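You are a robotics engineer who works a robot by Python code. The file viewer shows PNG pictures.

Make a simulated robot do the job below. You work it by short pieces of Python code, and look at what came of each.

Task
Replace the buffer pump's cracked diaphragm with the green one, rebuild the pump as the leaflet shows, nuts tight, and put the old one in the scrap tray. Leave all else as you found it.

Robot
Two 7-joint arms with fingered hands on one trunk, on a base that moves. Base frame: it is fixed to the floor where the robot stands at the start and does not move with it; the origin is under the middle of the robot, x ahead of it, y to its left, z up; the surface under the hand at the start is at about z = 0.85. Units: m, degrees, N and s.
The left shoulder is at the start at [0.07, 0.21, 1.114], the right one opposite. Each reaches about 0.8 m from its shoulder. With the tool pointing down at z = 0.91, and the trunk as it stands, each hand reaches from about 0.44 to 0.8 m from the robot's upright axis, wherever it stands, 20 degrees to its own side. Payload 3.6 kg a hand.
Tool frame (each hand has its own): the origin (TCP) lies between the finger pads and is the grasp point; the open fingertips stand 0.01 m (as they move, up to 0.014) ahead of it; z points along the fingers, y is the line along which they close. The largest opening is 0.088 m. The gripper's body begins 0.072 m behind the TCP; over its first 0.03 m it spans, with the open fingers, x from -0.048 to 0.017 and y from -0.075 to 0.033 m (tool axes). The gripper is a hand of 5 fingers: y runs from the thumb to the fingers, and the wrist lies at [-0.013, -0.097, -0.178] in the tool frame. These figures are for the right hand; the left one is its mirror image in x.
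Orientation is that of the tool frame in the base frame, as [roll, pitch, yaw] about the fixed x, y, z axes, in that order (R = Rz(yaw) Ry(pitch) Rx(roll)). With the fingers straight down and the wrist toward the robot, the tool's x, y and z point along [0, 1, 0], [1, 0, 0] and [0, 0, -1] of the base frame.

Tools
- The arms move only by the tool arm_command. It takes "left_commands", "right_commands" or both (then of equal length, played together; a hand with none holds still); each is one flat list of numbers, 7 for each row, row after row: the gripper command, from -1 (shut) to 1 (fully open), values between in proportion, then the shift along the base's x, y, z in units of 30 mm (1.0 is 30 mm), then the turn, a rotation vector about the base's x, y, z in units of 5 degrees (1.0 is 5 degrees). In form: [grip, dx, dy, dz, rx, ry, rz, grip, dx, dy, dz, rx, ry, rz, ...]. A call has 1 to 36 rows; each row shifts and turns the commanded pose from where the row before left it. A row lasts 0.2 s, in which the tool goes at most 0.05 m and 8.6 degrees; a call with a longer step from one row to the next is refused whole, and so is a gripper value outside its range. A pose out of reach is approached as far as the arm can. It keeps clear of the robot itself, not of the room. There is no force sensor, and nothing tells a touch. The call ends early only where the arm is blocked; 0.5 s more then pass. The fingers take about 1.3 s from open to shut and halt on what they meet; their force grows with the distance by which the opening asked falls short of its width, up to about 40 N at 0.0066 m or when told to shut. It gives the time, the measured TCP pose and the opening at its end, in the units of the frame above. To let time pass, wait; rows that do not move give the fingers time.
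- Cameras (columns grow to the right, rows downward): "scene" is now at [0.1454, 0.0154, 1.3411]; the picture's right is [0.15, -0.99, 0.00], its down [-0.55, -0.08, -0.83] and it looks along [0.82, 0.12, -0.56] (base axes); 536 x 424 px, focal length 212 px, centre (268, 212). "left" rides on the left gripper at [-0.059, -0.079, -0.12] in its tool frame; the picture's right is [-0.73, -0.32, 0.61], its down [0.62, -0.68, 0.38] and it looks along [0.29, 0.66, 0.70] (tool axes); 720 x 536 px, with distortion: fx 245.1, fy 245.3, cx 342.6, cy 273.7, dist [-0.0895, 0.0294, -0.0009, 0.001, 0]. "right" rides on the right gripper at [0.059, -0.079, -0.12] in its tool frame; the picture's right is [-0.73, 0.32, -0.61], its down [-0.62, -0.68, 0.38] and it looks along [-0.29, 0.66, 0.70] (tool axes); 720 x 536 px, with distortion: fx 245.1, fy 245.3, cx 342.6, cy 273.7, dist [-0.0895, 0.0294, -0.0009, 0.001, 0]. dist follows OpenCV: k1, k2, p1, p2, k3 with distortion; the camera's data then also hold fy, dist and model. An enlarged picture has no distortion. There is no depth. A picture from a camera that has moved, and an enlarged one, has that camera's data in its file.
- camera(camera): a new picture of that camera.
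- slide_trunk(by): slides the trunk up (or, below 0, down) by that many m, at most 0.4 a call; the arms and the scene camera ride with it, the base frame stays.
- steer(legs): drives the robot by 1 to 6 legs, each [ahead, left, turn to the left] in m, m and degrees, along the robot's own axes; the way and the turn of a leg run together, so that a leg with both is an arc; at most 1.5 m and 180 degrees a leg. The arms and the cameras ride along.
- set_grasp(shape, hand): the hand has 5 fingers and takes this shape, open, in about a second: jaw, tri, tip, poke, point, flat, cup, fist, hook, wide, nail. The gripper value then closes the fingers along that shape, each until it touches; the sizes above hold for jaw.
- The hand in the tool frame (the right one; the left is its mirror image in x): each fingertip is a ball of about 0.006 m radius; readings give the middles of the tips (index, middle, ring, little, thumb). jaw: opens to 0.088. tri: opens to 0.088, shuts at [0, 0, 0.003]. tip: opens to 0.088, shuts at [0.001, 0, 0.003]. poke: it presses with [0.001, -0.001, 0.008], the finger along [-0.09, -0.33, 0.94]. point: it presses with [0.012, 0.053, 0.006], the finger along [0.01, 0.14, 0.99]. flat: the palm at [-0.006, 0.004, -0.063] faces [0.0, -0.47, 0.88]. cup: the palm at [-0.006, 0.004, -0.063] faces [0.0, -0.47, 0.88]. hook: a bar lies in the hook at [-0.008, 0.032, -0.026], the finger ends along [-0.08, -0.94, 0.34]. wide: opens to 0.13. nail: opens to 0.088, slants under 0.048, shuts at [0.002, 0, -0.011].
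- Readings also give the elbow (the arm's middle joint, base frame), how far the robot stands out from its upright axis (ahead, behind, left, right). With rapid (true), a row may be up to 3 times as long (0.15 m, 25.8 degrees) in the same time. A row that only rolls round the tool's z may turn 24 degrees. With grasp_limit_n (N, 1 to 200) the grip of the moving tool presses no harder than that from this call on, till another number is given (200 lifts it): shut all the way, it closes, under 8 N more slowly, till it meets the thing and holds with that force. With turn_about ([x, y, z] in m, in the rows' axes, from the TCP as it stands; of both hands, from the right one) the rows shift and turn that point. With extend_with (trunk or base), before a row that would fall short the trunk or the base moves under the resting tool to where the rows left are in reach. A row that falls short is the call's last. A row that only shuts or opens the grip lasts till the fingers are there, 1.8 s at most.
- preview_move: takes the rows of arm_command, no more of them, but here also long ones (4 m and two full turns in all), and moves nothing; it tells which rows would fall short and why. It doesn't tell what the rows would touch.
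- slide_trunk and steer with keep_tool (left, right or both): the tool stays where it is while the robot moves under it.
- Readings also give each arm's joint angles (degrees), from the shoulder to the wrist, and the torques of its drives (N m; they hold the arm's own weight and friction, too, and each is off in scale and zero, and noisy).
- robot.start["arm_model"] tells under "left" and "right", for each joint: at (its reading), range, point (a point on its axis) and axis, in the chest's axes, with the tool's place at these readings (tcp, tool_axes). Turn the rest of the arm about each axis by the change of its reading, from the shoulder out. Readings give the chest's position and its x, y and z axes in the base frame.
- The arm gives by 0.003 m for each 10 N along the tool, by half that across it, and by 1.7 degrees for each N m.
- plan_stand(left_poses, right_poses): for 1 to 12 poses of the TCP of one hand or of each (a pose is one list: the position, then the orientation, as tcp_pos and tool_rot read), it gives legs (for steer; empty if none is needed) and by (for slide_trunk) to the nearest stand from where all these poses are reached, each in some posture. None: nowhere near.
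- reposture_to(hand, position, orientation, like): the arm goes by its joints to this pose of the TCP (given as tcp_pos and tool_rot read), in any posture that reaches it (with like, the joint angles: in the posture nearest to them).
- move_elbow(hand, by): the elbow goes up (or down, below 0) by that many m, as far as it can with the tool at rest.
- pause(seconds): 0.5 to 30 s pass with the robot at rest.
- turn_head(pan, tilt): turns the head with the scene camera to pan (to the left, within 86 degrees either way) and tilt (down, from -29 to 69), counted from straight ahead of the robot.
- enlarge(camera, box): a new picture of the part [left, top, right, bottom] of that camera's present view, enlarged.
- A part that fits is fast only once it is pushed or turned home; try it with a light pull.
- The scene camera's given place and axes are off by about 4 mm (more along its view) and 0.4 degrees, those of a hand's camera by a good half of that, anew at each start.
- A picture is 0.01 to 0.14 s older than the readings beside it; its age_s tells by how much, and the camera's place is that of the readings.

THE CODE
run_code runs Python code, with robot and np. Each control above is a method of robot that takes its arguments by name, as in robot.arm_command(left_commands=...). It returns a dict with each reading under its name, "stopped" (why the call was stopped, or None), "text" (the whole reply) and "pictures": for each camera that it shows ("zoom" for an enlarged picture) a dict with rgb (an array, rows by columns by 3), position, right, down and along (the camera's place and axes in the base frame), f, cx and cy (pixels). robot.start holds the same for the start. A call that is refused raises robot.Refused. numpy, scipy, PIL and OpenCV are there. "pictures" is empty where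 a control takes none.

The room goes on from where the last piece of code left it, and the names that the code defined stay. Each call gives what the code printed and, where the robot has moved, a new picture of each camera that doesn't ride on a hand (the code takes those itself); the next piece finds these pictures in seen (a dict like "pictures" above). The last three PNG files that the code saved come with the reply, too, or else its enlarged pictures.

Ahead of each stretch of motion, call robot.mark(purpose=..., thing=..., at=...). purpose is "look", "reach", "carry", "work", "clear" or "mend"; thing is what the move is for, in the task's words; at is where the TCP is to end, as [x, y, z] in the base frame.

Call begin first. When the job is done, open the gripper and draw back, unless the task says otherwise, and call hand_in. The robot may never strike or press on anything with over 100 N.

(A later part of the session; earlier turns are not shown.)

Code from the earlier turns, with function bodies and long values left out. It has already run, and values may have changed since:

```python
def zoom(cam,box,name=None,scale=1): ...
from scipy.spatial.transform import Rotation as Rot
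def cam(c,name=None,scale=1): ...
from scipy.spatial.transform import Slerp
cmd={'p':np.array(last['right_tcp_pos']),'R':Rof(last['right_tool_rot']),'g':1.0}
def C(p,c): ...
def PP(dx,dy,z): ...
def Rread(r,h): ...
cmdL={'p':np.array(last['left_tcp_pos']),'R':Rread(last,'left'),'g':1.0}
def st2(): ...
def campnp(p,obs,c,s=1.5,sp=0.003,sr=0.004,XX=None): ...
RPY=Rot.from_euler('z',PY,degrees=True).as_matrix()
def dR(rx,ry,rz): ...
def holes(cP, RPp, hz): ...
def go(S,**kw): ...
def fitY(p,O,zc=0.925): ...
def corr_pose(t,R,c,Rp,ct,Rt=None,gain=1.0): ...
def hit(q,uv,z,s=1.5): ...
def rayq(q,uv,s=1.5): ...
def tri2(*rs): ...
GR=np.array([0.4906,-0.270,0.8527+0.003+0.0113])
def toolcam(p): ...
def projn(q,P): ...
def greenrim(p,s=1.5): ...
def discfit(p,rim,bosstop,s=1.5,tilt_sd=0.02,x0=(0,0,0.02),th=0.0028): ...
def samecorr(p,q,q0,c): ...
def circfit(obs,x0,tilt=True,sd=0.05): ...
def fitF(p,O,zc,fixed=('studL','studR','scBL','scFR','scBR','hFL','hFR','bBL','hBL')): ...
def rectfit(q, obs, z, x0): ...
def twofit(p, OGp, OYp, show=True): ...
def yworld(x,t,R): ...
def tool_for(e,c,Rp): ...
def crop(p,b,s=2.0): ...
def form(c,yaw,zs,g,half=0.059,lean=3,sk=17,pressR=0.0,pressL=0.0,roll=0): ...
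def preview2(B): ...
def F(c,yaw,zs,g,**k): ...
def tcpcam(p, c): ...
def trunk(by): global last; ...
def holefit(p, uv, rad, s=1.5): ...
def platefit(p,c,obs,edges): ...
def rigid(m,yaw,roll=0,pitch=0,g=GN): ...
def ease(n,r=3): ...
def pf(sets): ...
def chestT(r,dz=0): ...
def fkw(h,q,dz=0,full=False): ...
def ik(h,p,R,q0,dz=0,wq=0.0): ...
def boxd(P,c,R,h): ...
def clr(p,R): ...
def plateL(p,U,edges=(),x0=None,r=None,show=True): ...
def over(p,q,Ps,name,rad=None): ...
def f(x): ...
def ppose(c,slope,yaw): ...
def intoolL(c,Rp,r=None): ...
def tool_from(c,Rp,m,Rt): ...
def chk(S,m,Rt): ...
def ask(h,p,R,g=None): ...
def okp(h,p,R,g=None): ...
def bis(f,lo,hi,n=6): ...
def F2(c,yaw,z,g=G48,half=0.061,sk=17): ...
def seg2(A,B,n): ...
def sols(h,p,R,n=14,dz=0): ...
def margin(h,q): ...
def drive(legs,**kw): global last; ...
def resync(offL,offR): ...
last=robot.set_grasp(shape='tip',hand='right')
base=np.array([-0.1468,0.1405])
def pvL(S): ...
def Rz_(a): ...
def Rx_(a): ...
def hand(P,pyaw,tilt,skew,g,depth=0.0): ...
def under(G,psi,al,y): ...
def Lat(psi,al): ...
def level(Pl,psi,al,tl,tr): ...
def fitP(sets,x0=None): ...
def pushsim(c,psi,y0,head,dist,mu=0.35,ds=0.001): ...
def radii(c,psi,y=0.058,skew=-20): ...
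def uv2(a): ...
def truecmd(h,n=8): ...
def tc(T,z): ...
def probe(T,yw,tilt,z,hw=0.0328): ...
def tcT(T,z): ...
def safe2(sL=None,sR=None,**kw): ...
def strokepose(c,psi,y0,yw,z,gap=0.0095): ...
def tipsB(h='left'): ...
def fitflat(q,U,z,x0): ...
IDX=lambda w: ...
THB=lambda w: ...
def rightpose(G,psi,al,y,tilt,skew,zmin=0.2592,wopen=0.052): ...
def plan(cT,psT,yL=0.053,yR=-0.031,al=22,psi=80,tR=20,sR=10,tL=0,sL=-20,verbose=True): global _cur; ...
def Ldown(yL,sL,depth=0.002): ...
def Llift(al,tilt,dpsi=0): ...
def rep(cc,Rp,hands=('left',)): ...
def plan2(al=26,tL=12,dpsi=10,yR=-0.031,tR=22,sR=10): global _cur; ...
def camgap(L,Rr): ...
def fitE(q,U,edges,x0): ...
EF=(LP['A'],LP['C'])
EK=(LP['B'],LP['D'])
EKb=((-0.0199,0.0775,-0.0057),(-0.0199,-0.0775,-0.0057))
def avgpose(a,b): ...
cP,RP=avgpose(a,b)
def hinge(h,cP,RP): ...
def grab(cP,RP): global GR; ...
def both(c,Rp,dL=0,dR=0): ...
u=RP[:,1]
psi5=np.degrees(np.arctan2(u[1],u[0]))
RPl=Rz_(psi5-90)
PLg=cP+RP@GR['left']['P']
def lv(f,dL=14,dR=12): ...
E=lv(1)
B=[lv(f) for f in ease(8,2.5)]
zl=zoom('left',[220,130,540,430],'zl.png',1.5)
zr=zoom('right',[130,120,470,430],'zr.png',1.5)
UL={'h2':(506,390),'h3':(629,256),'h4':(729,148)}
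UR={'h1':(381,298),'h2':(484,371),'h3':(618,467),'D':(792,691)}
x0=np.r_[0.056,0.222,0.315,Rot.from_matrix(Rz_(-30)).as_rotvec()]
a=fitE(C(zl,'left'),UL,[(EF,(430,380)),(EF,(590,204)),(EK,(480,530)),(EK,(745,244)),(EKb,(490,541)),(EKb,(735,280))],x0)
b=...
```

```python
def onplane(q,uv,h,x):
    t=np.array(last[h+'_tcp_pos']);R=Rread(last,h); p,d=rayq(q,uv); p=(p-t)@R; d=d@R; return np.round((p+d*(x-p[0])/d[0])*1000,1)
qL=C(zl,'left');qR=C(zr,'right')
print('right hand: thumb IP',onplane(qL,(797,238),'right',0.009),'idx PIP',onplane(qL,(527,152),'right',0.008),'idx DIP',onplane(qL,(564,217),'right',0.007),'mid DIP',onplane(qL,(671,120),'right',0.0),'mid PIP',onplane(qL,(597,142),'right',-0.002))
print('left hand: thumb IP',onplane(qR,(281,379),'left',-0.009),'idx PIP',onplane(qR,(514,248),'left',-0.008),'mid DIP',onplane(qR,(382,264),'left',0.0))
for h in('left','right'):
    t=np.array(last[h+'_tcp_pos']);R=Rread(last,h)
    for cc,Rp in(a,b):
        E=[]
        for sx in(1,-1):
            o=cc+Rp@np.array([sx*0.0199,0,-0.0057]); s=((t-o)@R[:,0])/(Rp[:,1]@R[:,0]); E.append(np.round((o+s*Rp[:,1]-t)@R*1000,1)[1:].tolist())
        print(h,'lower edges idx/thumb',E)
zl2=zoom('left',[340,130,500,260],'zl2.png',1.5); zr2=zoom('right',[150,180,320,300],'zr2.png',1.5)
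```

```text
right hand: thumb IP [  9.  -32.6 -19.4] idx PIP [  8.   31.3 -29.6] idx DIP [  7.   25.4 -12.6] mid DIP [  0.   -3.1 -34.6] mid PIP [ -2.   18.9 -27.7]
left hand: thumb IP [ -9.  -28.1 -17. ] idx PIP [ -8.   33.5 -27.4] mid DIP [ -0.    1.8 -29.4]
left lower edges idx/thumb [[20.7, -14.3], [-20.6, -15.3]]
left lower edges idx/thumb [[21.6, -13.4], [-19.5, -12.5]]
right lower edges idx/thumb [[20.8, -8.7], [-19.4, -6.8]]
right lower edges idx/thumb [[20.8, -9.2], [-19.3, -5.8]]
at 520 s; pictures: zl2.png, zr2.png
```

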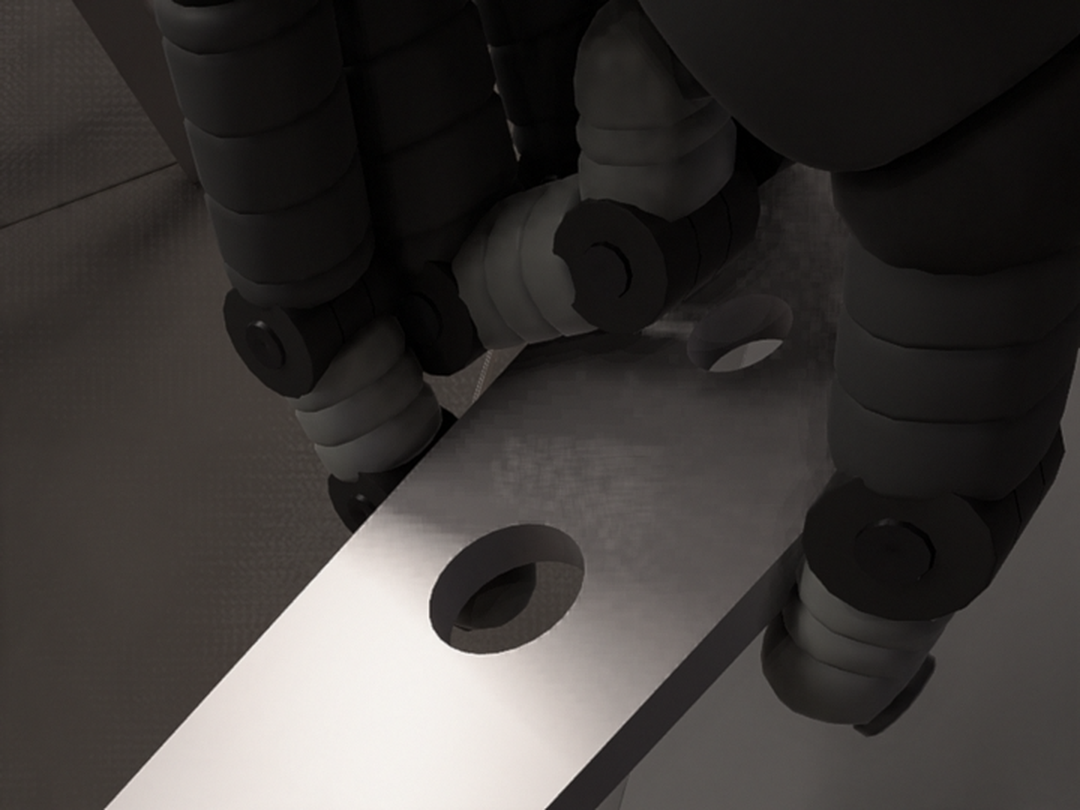

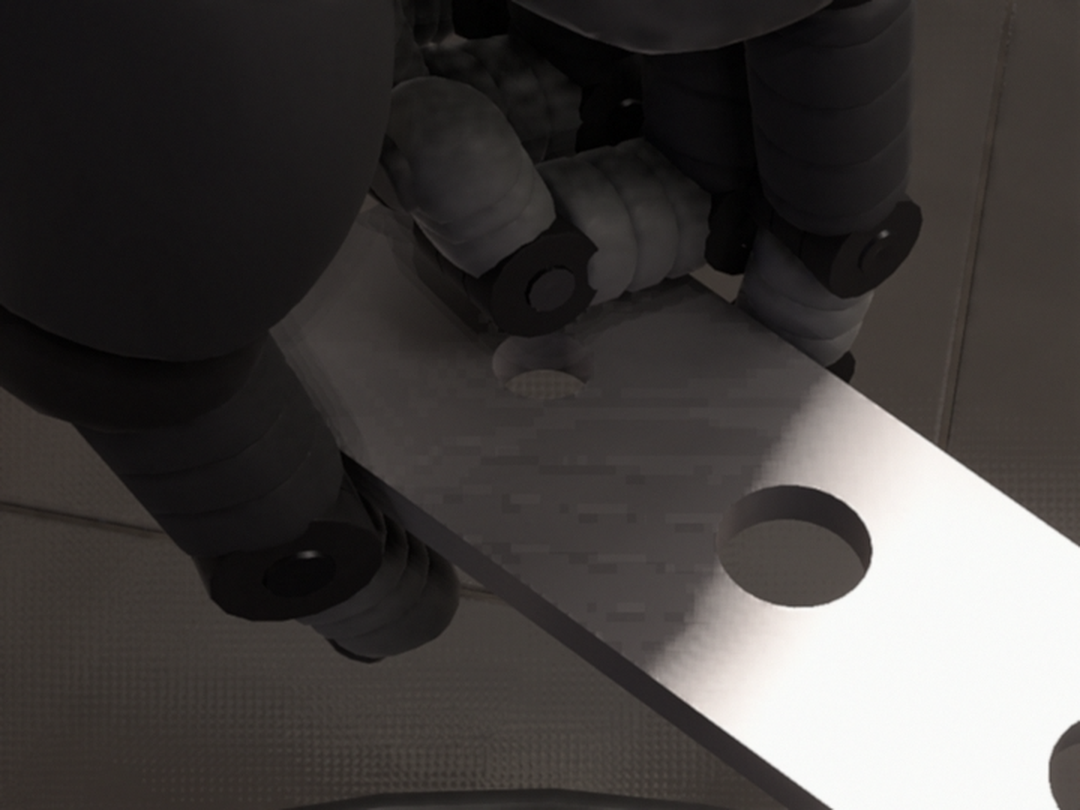

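```python
cP,RP=avgpose(a,b); grab(cP,RP)
u=RP[:,1]; psi5=np.degrees(np.arctan2(u[1],u[0])); print(psi5)
cE=np.r_[base+[0.225,0.08],0.335]
def mv(f,c0_,R0_,c1_,R1_): return both(c0_+(c1_-c0_)*f,Slerp([0,1],Rot.from_matrix([R0_,R1_]))(f).as_matrix())
B=[mv(f,cP,RP,cE,Rz_(91.3-psi5)@RP) for f in ease(10,3)]
robot.mark(purpose='carry',thing='steel plate',at=[float(x) for x in B[-1][1][0]])
safe2([x[0] for x in B],[x[1] for x in B])
st2(); print(np.round(np.array(last['left_fingertips'])*1000,1).tolist(),np.round(np.array(last['right_fingertips'])*1000,1).tolist())
zl=zoom('left',[220,130,540,430],'zl.png',1.5)
zr=zoom('right',[130,120,470,430],'zr.png',1.5)
```

```text
left hinge in tool [  0.    0.5 -13.9] at y 51.8
right hinge in tool [-0.   0.7 -7.6] at y -31.9
61.76507074747513
left 522.8 [0.0782, 0.2714, 0.3164] -cmd [ 0.4  0.3 -0.2] rot [-0.1  0.3 -0.4] w 0.0275 [[-0.4, 18.3, 2.7], [-0.4, -19.9, 2.0]] [16.8, 52.8, -98.1, 120.2, -33.6, -60.7, 98.2]
right 522.8 [0.0775, 0.1906, 0.3222] -cmd [-0.5 -0.4 -0.2] rot [0.  0.  0.1] w 0.0305 [[0.0, 18.0, 3.4], [0.8, -22.0, 2.0]] [-7.6, 23.5, -67.4, 109.6, -26.0, -52.2, 75.8]
[[-0.4, 18.3, 2.7], [7.7, -3.4, -42.1], [20.8, -4.6, -47.7], [31.2, -6.9, -52.5], [-0.4, -19.9, 2.0]] [[0.0, 18.0, 3.4], [-7.0, -3.2, -46.1], [-20.9, -5.0, -51.6], [-31.5, -4.6, -57.2], [0.8, -22.0, 2.0]]
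at 523 s; pictures: scene, zl.png, zr.png
```

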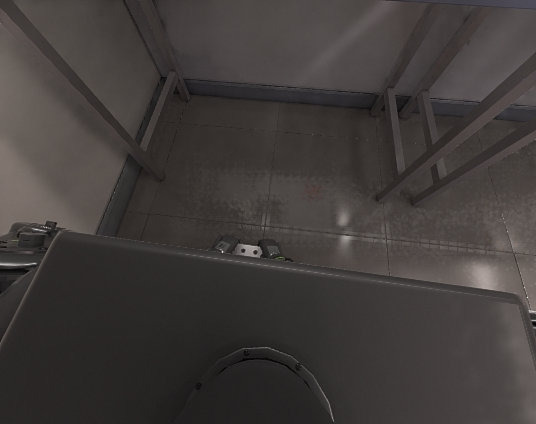

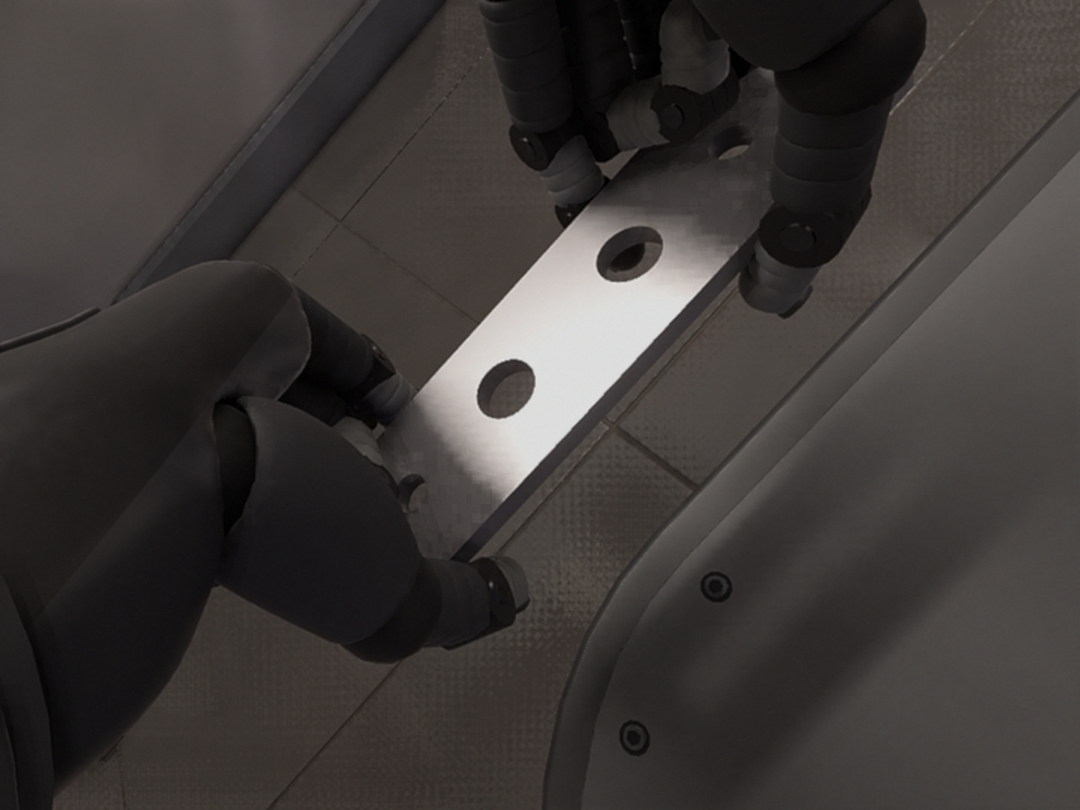

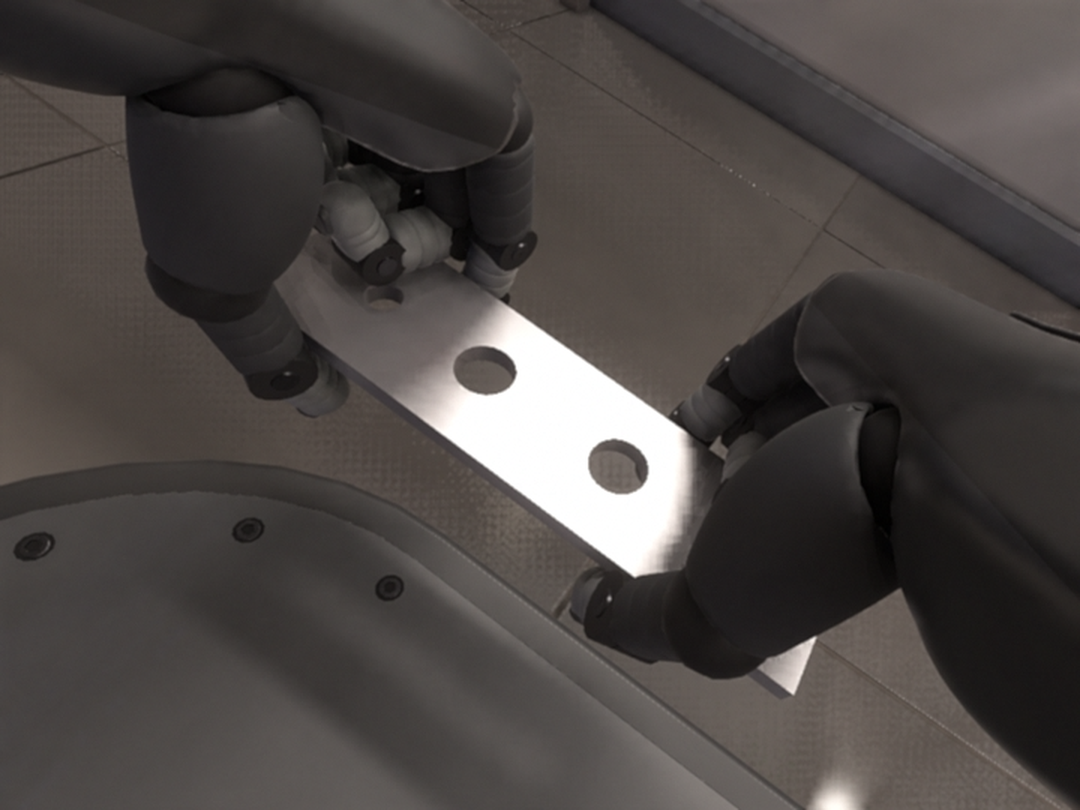

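```python
RE=Rz_(91.3-psi5)@RP
for zc,rise in((0.635,0.40),(0.56,0.475),(0.485,0.55)):
    c1_=np.r_[base+[0.465,0.08],zc]
    B=[mv(f,cE,RE,c1_,RE) for f in ease(20,4)]+[both(c1_-[0,0,dz],RE) for dz in(0.02,0.04,0.06)]
    print(zc,preview2(B).split('\n')[0][:200])
    for k,h in enumerate(('left','right')):
        q=np.array(last[h+'_joint angles'])
        for x in B[3::4]+B[-1:]: q,e=ik(h,x[k][0],x[k][1],q,wq=0.002)
        print('  ',h,np.round(q),round(e,2),'elbow',np.round(fkw(h,q,full=True)[2][3]+[0.3,0,rise],3))
```

```text
0.635 every row is in reach
   left [  82.   55. -103.  127.   36.  -59.   77.] 0.0 elbow [0.415 0.585 1.197]
   right [  5. -23. -19. 116.  -6. -81.   9.] 22.69 elbow [0.27  0.058 0.955]
0.56 every row is in reach
   left [ 64.  53. -96. 120.  24. -55.  76.] 0.0 elbow [0.406 0.577 1.212]
   right [ 68.  26. -99. 107.  28. -55.  97.] 0.0 elbow [ 0.486 -0.178  1.195]
0.485 every row is in reach
   left [ 45.  48. -84. 109.  14. -50.  71.] 0.0 elbow [0.382 0.56  1.224]
   right [ 49.  24. -88.  96.  18. -51.  85.] 0.0 elbow [ 0.442 -0.168  1.191]
at 523 s; pictures: scene
```

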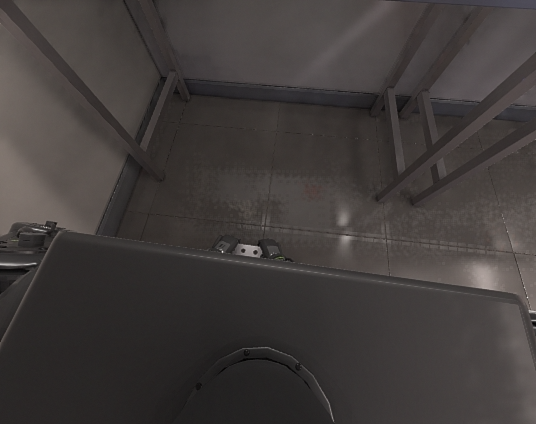

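```python
cF=np.r_[base+[0.465,0.08],0.487]
B=[mv(f,cE,RE,cF,RE) for f in ease(18,5)]
robot.mark(purpose='carry',thing='steel plate',at=[float(x) for x in B[-1][1][0]])
safe2([x[0] for x in B],[x[1] for x in B])
st2(); print(np.round(np.array(last['left_fingertips'])*1000,1).tolist(),np.round(np.array(last['right_fingertips'])*1000,1).tolist()); print(last['chest position'],last['trunk travel left (down, up)'],last['stands out'])
zl=zoom('left',[220,130,540,430],'zl.png',1.5)
zr=zoom('right',[130,120,470,430],'zr.png',1.5)
```

```text
left 527.5 [0.3182, 0.2713, 0.4675] -cmd [ 0.4  0.2 -1.1] rot [ 0.  -0.1  0.1] w 0.0274 [[-0.4, 18.3, 2.7], [-0.4, -19.9, 2.0]] [54.9, 52.4, -86.9, 119.0, 21.9, -56.6, 71.1]
right 527.5 [0.3179, 0.192, 0.4752] -cmd [-0.1  1.   0.8] rot [0.  0.  0.1] w 0.0288 [[0.0, 18.0, 3.4], [-0.5, -22.5, 3.0]] [28.0, 16.8, -53.5, 106.4, 17.0, -69.9, 55.8]
[[-0.4, 18.3, 2.7], [7.7, -3.4, -42.1], [20.8, -4.6, -47.7], [31.2, -6.9, -52.5], [-0.4, -19.9, 2.0]] [[0.0, 18.0, 3.4], [-7.0, -3.2, -46.1], [-20.9, -5.0, -51.6], [-31.5, -4.6, -57.2], [-0.5, -22.5, 3.0]]
[-0.1473, 0.1413, 0.8289] [-0.365, 0.575] [0.51, 0.267, 0.499, 0.344]
at 527 s; pictures: scene, zl.png, zr.png
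```

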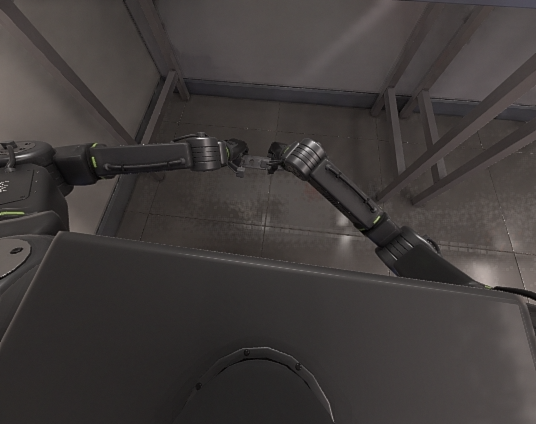

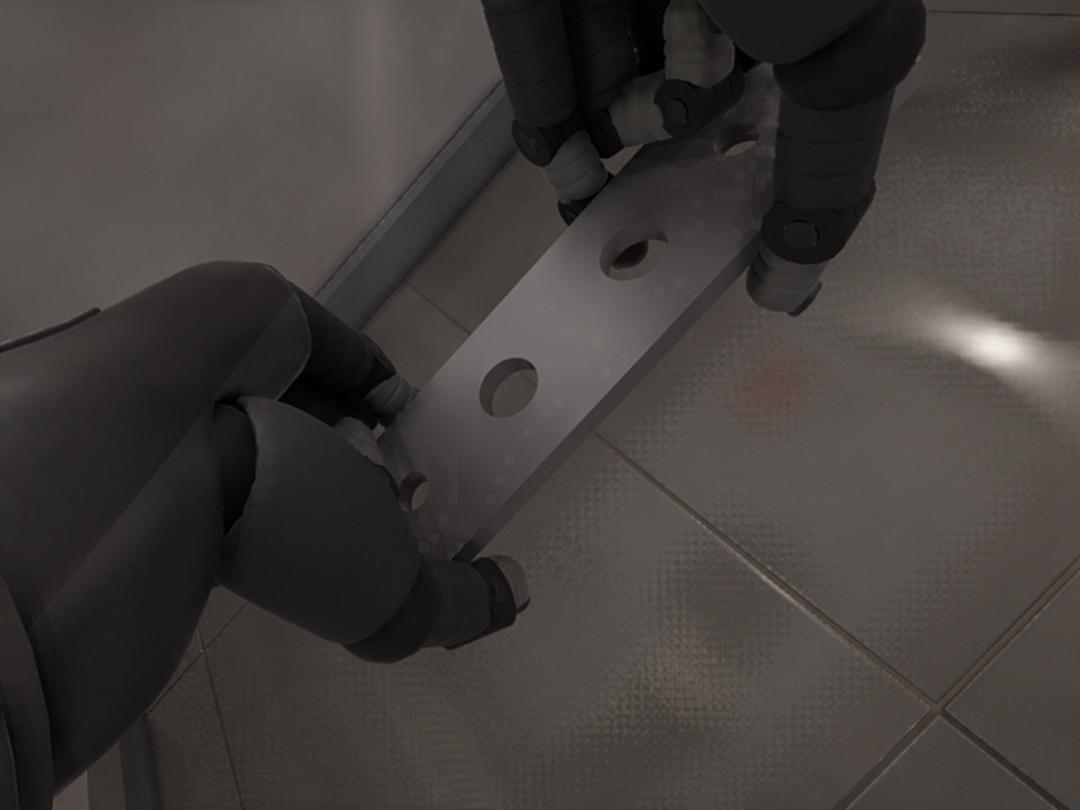

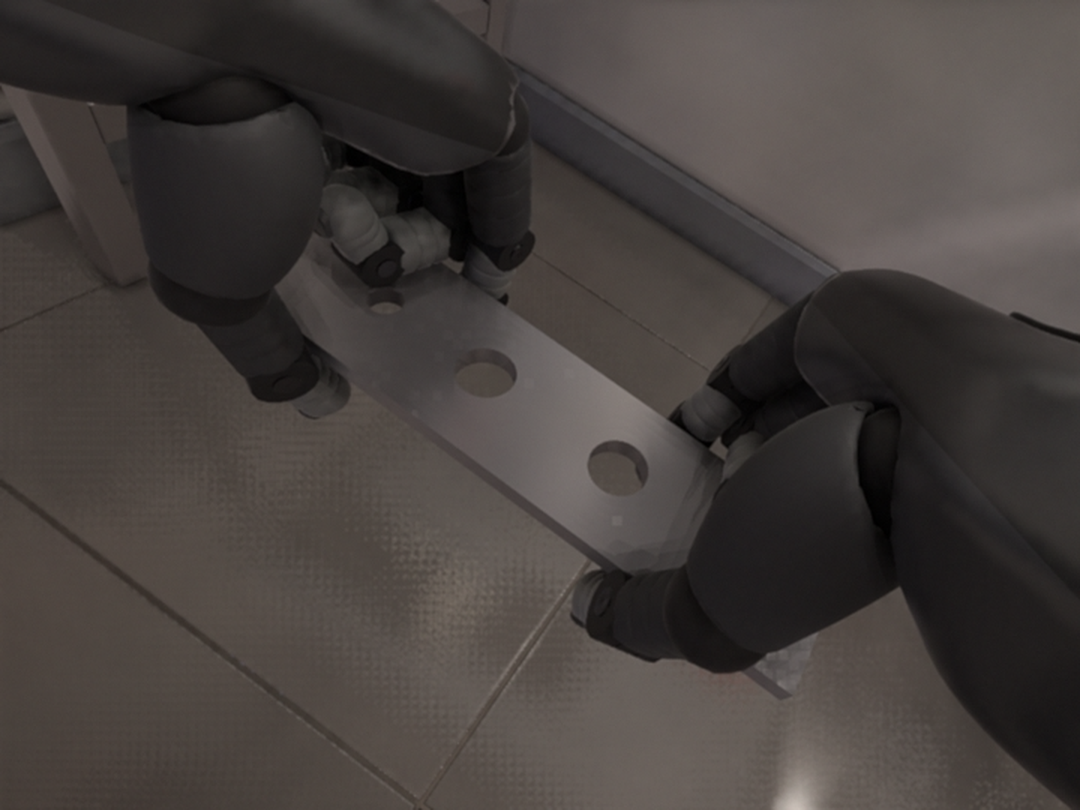

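```python
robot.mark(purpose='carry',thing='steel plate',at=[float(x) for x in cmd['p']+[0,0,0.55]])
trunk(0.4)
print(last['time'],last['left_grip_width'],last['right_grip_width'],np.array(last['left_fingertips'])[1,2],np.array(last['right_fingertips'])[1,2])
assert np.array(last['left_fingertips'])[1,2]<-0.041 and np.array(last['right_fingertips'])[1,2]<-0.0415
trunk(0.15)
st2(); print(np.round(np.array(last['left_fingertips'])*1000,1).tolist(),np.round(np.array(last['right_fingertips'])*1000,1).tolist()); print(last['chest position'],last['robot x, y, heading'],last['stands out'])
zl=zoom('left',[220,130,540,430],'zl.png',1.5)
zr=zoom('right',[130,120,470,430],'zr.png',1.5)
ps=cam('scene','s.png',2)
```

```text
chest rose 0.40070000000000006
532.8 0.0274 0.0289 -0.0421 -0.0461
chest rose 0.14959999999999996
left 535.1 [0.3175, 0.2717, 1.0177] -cmd [-0.3  0.6 -0.9] rot [ 0.  -0.1  0.1] w 0.0274 [[-0.4, 18.3, 2.7], [-0.4, -19.9, 2.0]] [54.7, 52.4, -86.9, 118.9, 21.7, -56.6, 71.1]
right 535.1 [0.3179, 0.192, 1.025] -cmd [-0.1  1.   0.6] rot [ 0.  0. -0.] w 0.0289 [[-1.0, 17.1, 3.2], [0.7, -22.1, 2.1]] [28.2, 17.2, -54.2, 106.5, 17.0, -69.7, 56.5]
[[-0.4, 18.3, 2.7], [7.7, -3.4, -42.1], [20.8, -4.6, -47.7], [31.2, -6.9, -52.5], [-0.4, -19.9, 2.0]] [[-1.0, 17.1, 3.2], [-7.0, -3.2, -46.1], [-20.9, -5.0, -51.6], [-30.0, -4.8, -57.7], [0.7, -22.1, 2.1]]
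[-0.1469, 0.1406, 1.3792] [-0.1513, 0.1405, -0.3] [0.51, 0.267, 0.5, 0.346]
at 535 s; pictures: scene, zl.png, zr.png, s.png
```

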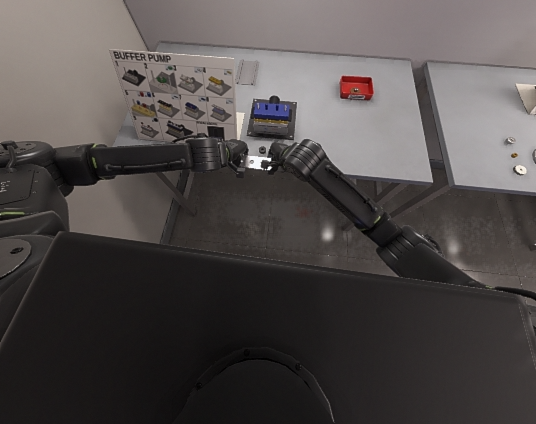

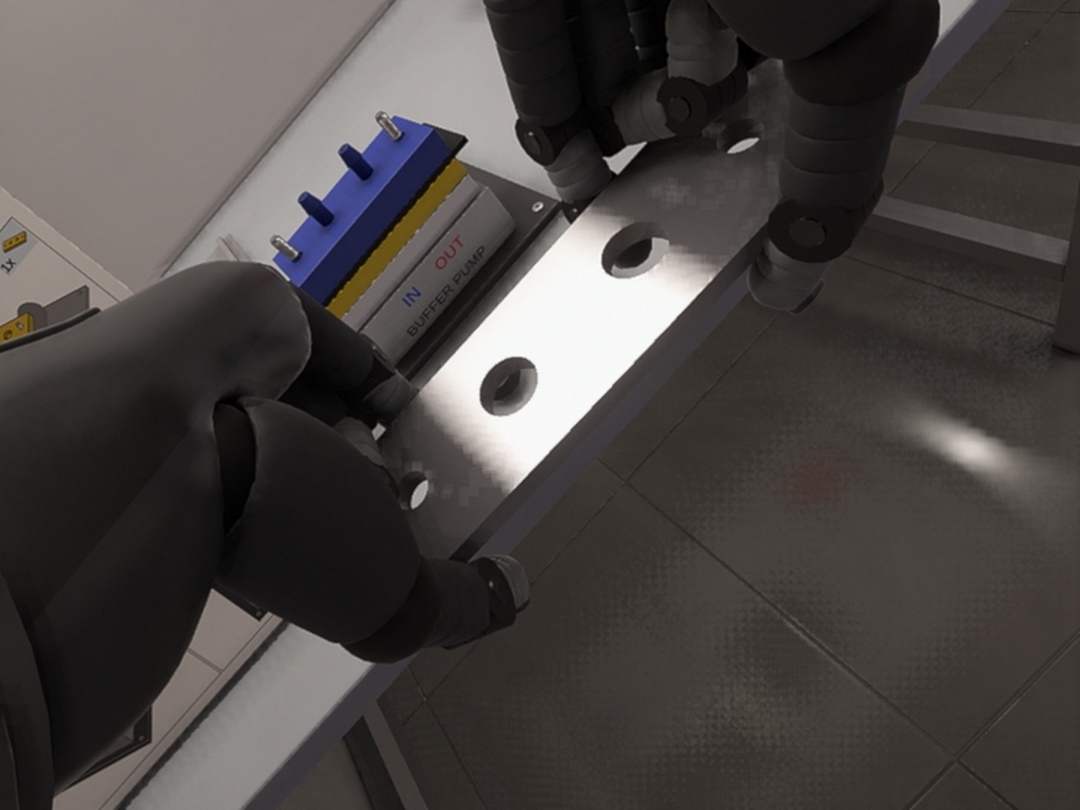

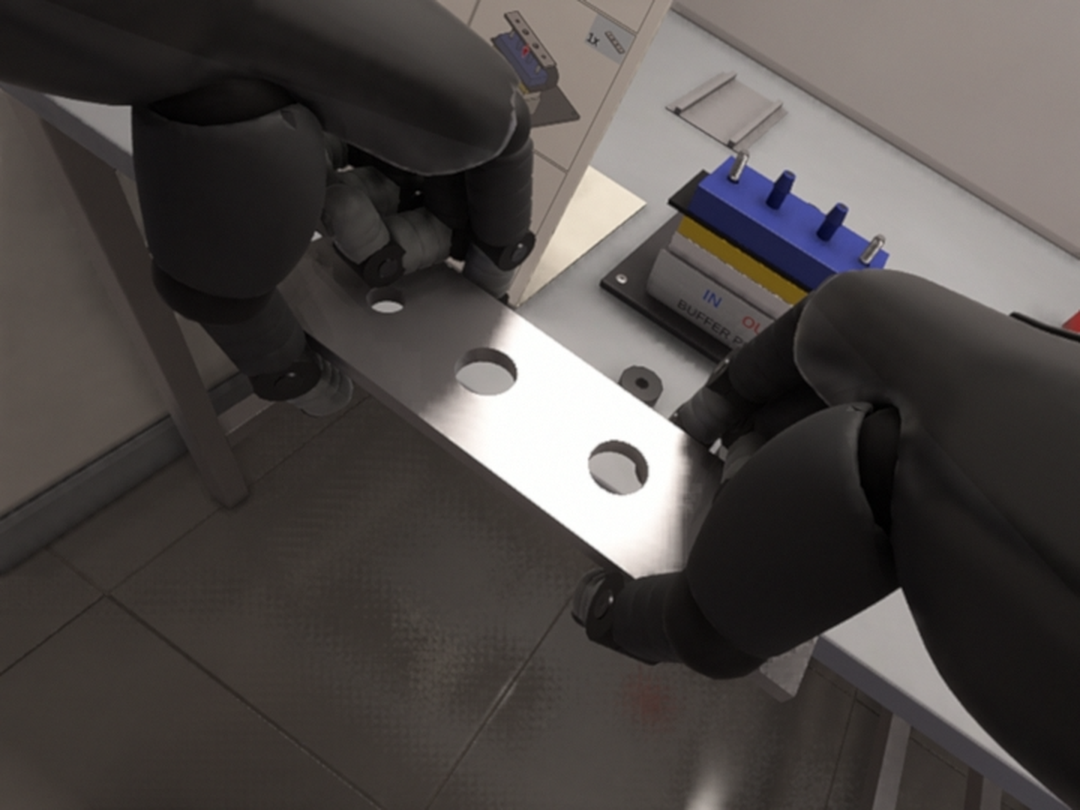

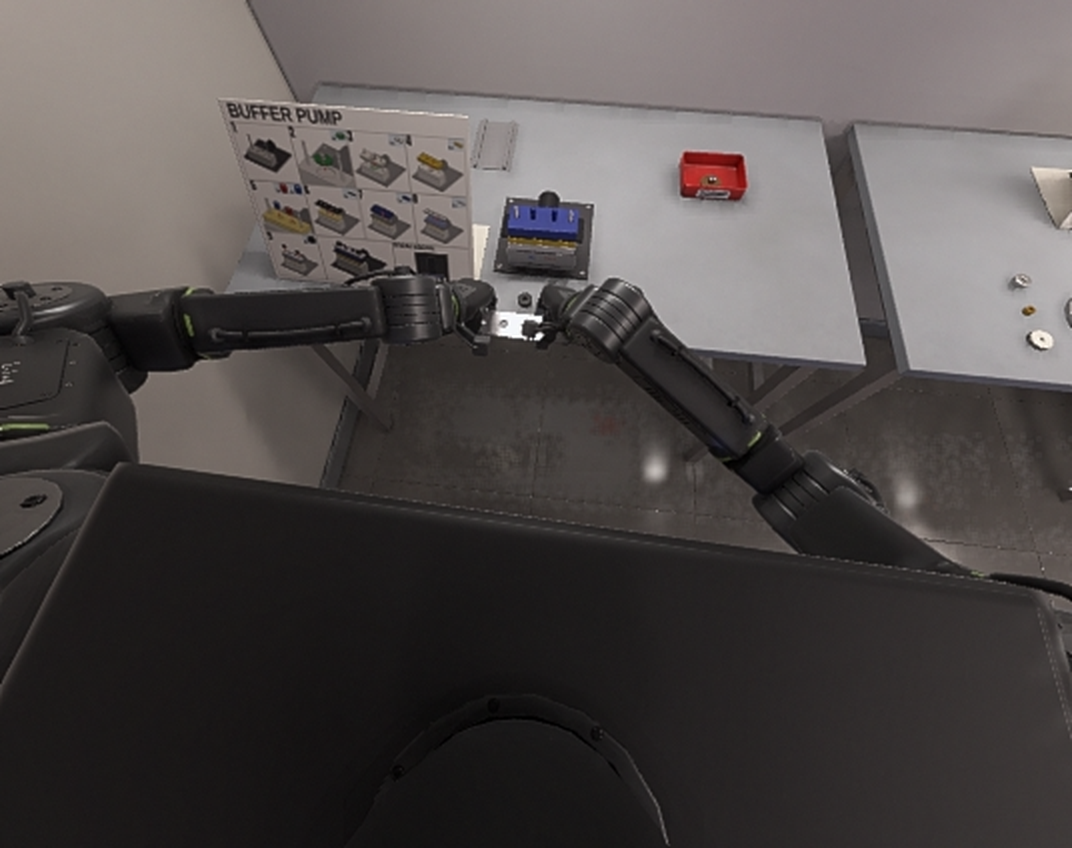

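```python
robot.mark(purpose='carry',thing='steel plate',at=[float(x) for x in cmd['p']+[0.298,0,0]])
drive([[0.298,0,0]])
st2(); print(np.round(np.array(last['left_fingertips'])*1000,1).tolist(),np.round(np.array(last['right_fingertips'])*1000,1).tolist()); print(last['chest position'],last['robot x, y, heading'],last['stands out'])
zl=zoom('left',[220,130,540,430],'zl.png',1.5)
zr=zoom('right',[130,120,470,430],'zr.png',1.5)
```

```text
base [-0.1513  0.1405 -0.3   ] -> [0.1491 0.1422 0.2   ] t 537.9
left 537.9 [0.6168, 0.2757, 1.0166] -cmd [-0.2 -1.2 -2. ] rot [ 0.1  0.  -0.2] w 0.0274 [[-0.4, 18.3, 2.7], [-0.4, -19.9, 2.0]] [54.7, 52.5, -86.8, 119.0, 21.7, -56.6, 71.1]
right 537.9 [0.6164, 0.1945, 1.0261] -cmd [-1.6 -2.3  1.7] rot [ 0.2  0.1 -0.1] w 0.0289 [[-1.0, 17.1, 3.2], [0.7, -22.1, 2.1]] [28.3, 17.2, -54.1, 106.5, 17.1, -69.7, 56.5]
[[-0.4, 18.3, 2.7], [7.7, -3.4, -42.1], [20.8, -4.6, -47.7], [31.2, -6.9, -52.5], [-0.4, -19.9, 2.0]] [[-1.0, 17.1, 3.2], [-7.0, -3.2, -46.1], [-20.9, -5.0, -51.6], [-30.0, -4.8, -57.7], [0.7, -22.1, 2.1]]
[0.1521, 0.1415, 1.3798] [0.1491, 0.1422, 0.2] [0.512, 0.267, 0.5, 0.345]
at 538 s; pictures: scene, zl.png, zr.png
```

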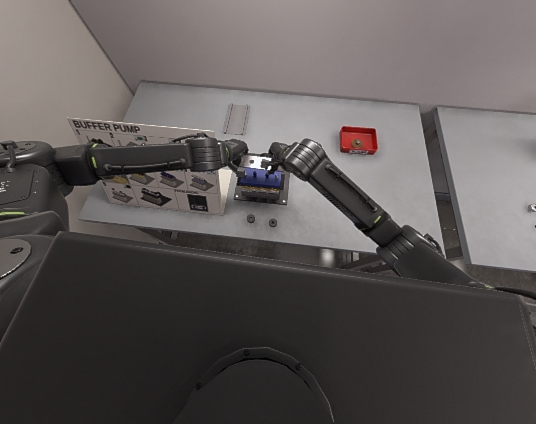

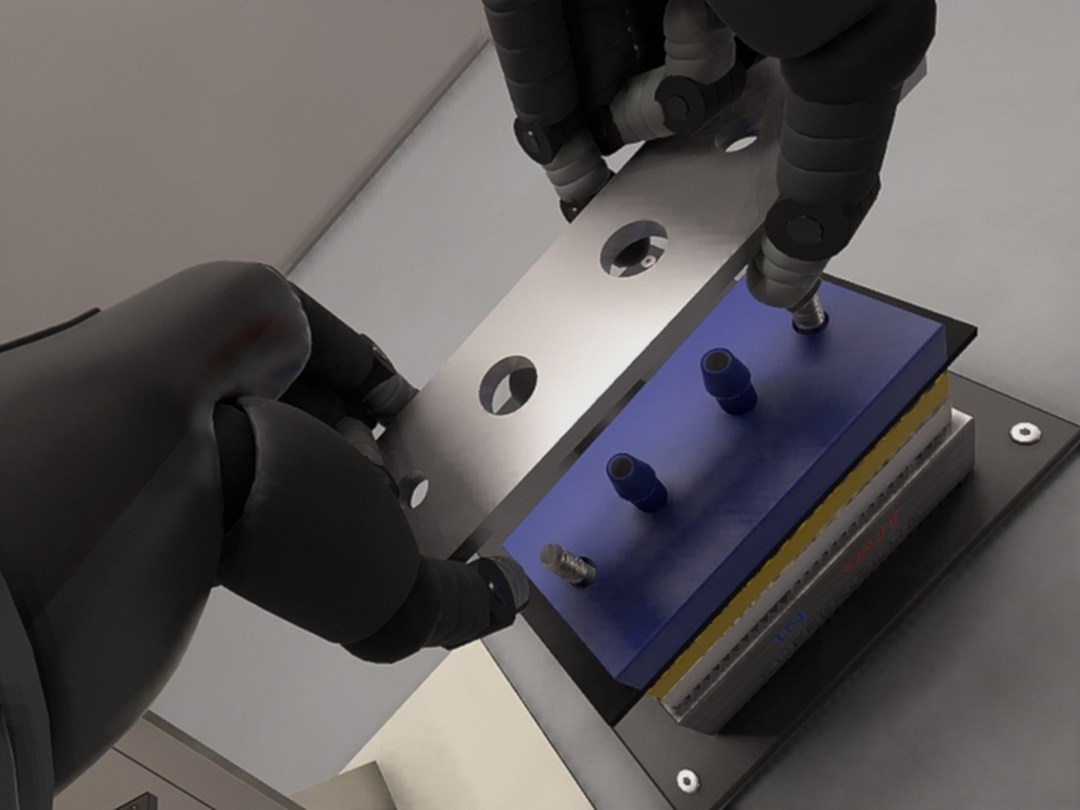

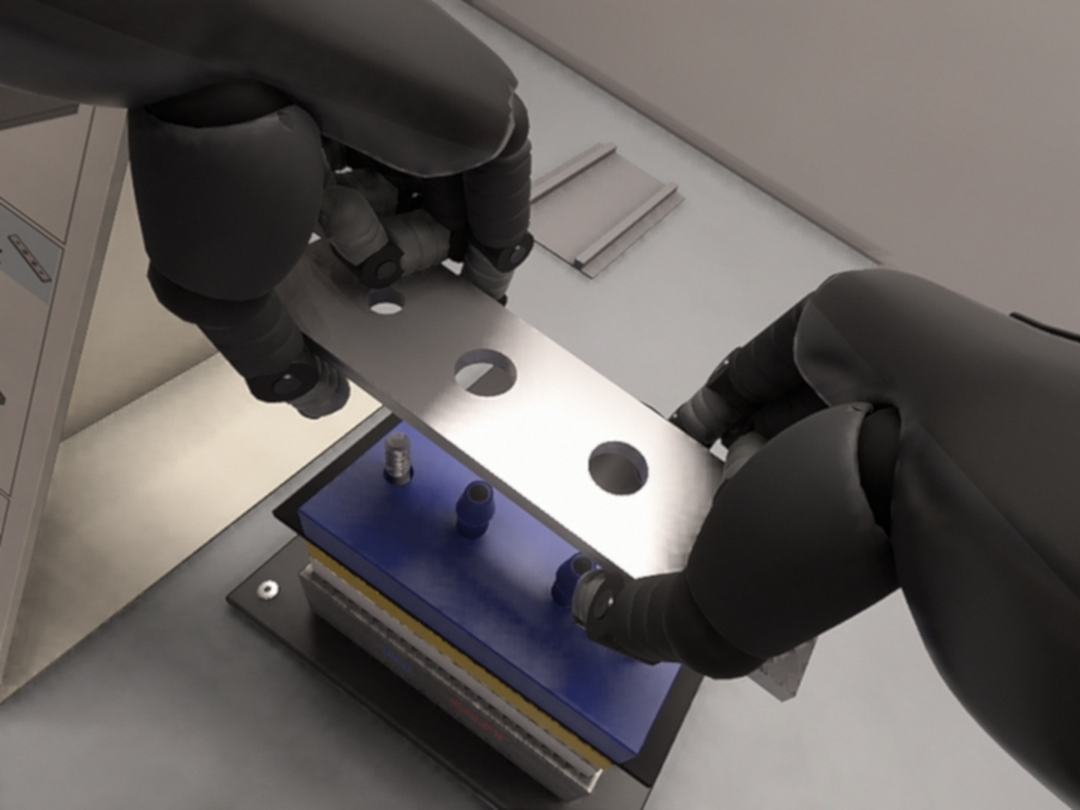

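```python
def rel(p,c,obs,U,edges):
    d,q=campnp(p,obs,c)
    cc,Rp=fitE(d,U,edges,np.r_[0.617,0.221,1.03,0,0,0.02])
    print('   off pump centre',np.round((cc-PP(0,0,0))@RPY*1000,1),'rpy',np.round(Rot.from_matrix(RPY.T@Rp).as_euler('xyz',degrees=True),2))
    holes(cc-0.00285*Rp[:,2],Rp,0.00285)
    c0_,R0_=fitE(q,U,edges,np.r_[0.617,0.221,1.03,0,0,0.02]); rep(c0_,R0_,hands=('left','right'))
    return (cc,Rp),(c0_,R0_)
oL={'barbL':(621,467),'barbR':(715,362),'studL':(551,553),'scFL':(687,781),'scFR':(1025,433),'blFL':(616,680),'blFR':(944,325),'blBL':(503,543)}
oR={'barbL':(478,492),'barbR':(583,564),'studL':(398,439),'scFL':(268,590),'blFL':(298,511),'blFR':(637,752)}
UL={'h2':(508,385),'h3':(634,248),'h4':(738,136)}; UR={'h1':(385,301),'h2':(486,372),'h3':(618,467),'D':(793,696)}
eL=[(EF,(430,379)),(EF,(590,200)),(EK,(480,522)),(EK,(745,240)),(EKb,(490,537)),(EKb,(735,275))]
eR=[(EF,(520,316)),(EF,(660,413)),(EK,(330,355)),(EK,(630,573)),(EKb,(360,391)),(EKb,(595,564))]
aP,a=rel(zl,'left',oL,UL,eL); bP,b=rel(zr,'right',oR,UR,eR)
zl2=zoom('left',[330,170,500,340],'zl2.png',1.5); zr2=zoom('right',[200,210,370,350],'zr2.png',1.5)
```

```text
left corr mm [-0.1  3.1  0.8] deg [-0.06 -0.06 -0.27] res {'barbL': [0.1, -0.1], 'barbR': [2.4, 0.1], 'studL': [-0.6, 0.1], 'scFL': [1.9, -0.0], 'scFR': [-0.1, -1.7], 'blFL': [-2.4, -1.7], 'blFR': [0.2, 2.0], 'blBL': [-1.3, 1.1]}
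rms 0.97 top centre [0.6158 0.2257 1.0381]
   off pump centre [  -0.9    4.8 1038.1] rpy [ 0.03 -0.9  -1.04]
L top [0.1 4.8] bottom [0.1 4.8] z bottom 1032.4
R top [-1.8  4.8] bottom [-1.7  4.8] z bottom 1032.3
rms 0.97 top centre [0.616  0.2231 1.0371]
  psi 90.6 slope 0.1 roll(front down+) -0.8 corner z [1.0318, 1.0313, 1.0316, 1.031]
   left idx,thumb [[18.8, 47.6, -16.8], [-18.3, 56.9, -17.8]]
   right idx,thumb [[16.7, -25.3, -8.9], [-22.0, -31.3, -6.6]]
right corr mm [ 0.2  2.1 -1.8] deg [ 0.01  0.12 -0.56] res {'barbL': [0.7, -0.4], 'barbR': [-1.0, 0.2], 'studL': [-0.2, 1.3], 'scFL': [0.3, 1.2], 'blFL': [0.8, -3.2], 'blFR': [-0.5, 1.2]}
rms 0.8 top centre [0.6161 0.2254 1.037 ]
   off pump centre [  -0.6    4.6 1037. ] rpy [-0.98 -3.51 -1.83]
L top [1.1 4.5] bottom [1.4 4.4] z bottom 1030.5
R top [-2.3  4.6] bottom [-2.   4.5] z bottom 1032.2
rms 0.8 top centre [0.6158 0.2241 1.039 ]
  psi 90.0 slope -1.0 roll(front down+) -3.6 corner z [1.0333, 1.0307, 1.0359, 1.0334]
   left idx,thumb [[17.2, 47.2, -18.6], [-19.9, 56.1, -17.7]]
   right idx,thumb [[16.2, -25.8, -12.1], [-22.3, -32.3, -8.1]]
at 538 s; pictures: zl2.png, zr2.png
```

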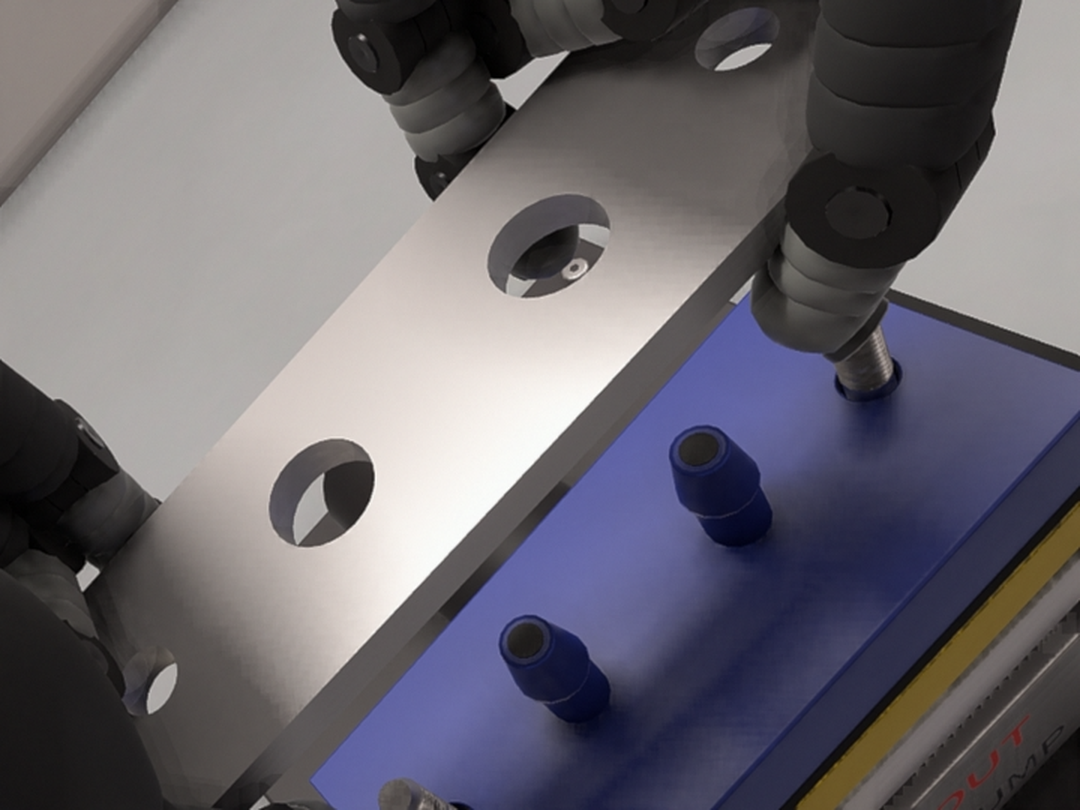

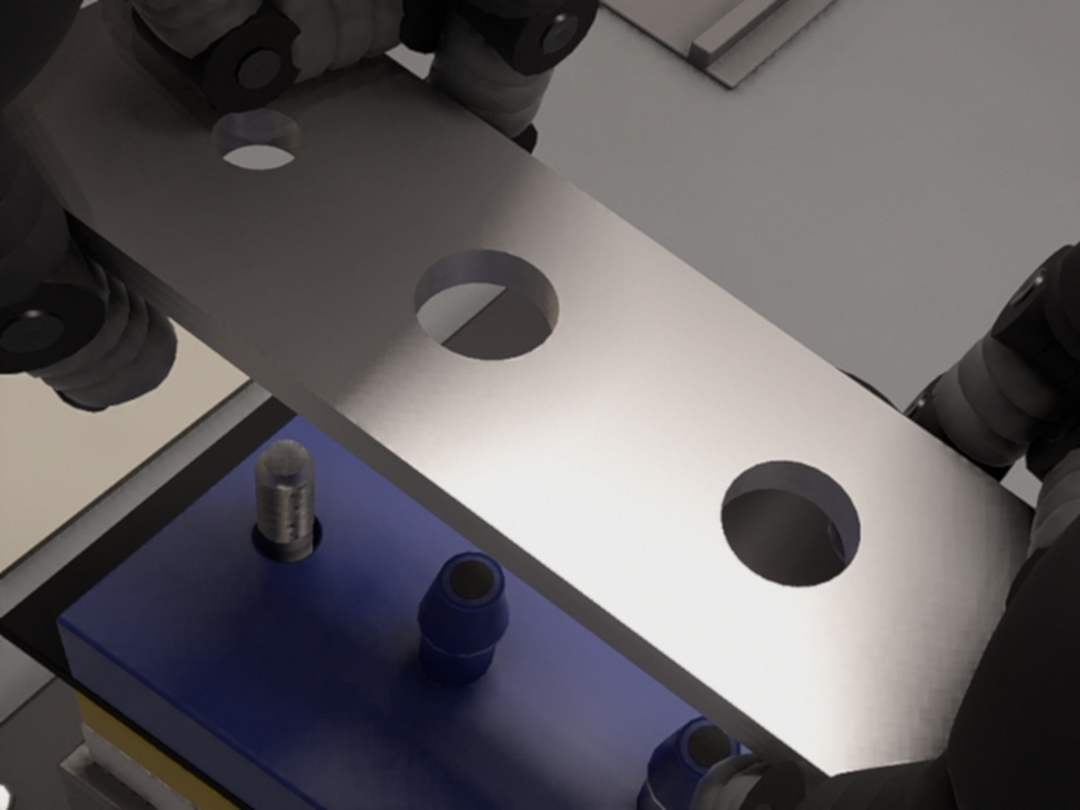

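```python
cmdL['p']=truecmd('left',3); cmd['p']=truecmd('right',3)
cP,RP=avgpose(a,b); cQ,RQ=avgpose(aP,bP); grab(cP,RP)
def target(zu,slope,cP,RP,cQ,RQ):
    Rt=RPY@Rx_(slope); ct=PP(0,0,zu)+Rt@np.array([0,0,0.0057])*0.5+[0,0,0.00285]
    return cP+(ct-cQ),Rt@RQ.T@RP
c1_,R1_=target(0.9885,3.5,cP,RP,cQ,RQ)
B=[mv(f,cP,RP,c1_,R1_) for f in ease(8,3)]
robot.mark(purpose='carry',thing='steel plate',at=[float(x) for x in B[-1][1][0]])
safe2([x[0] for x in B],[x[1] for x in B])
st2(); print(tipsB('left')[[0,4]],tipsB('right')[[0,4]])
zl=zoom('left',[270,160,540,400],'zl.png',1.5)
zr=zoom('right',[160,170,440,400],'zr.png',1.5)
```

```text
left true-cmd mm [-1.5 -2.4  0. ] rot [ 0.78 -0.21  0.46] reading-true [ 1.3  1.1 -2. ]
right true-cmd mm [-2.9 -2.9  0.7] rot [ 0.56 -0.78  0.79] reading-true [1.4 0.7 1. ]
left hinge in tool [  0.   -0.3 -15.4] at y 53.5
right hinge in tool [-0.  -0.6 -6.9] at y -31.5
left 539.9 [0.6153, 0.2714, 0.9779] -cmd [ 1.   0.5 -1. ] rot [-0.2 -0.3 -0.3] w 0.0274 [[-0.4, 18.3, 2.7], [-0.4, -19.9, 2.0]] [51.9, 47.5, -88.1, 113.3, 19.0, -59.2, 71.4]
right 539.9 [0.6159, 0.1908, 0.9804] -cmd [-0.2  0.9  0.6] rot [-0.1  0.2 -0.6] w 0.0289 [[-1.0, 17.1, 3.2], [0.7, -22.1, 2.1]] [25.2, 18.4, -53.6, 99.5, 21.0, -58.5, 53.2]
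[[0.6331 0.2671 0.9754]
 [0.5958 0.2752 0.9757]] [[0.6324 0.1948 0.9766]
 [0.594  0.1876 0.9794]]
at 540 s; pictures: scene, zl.png, zr.png
```

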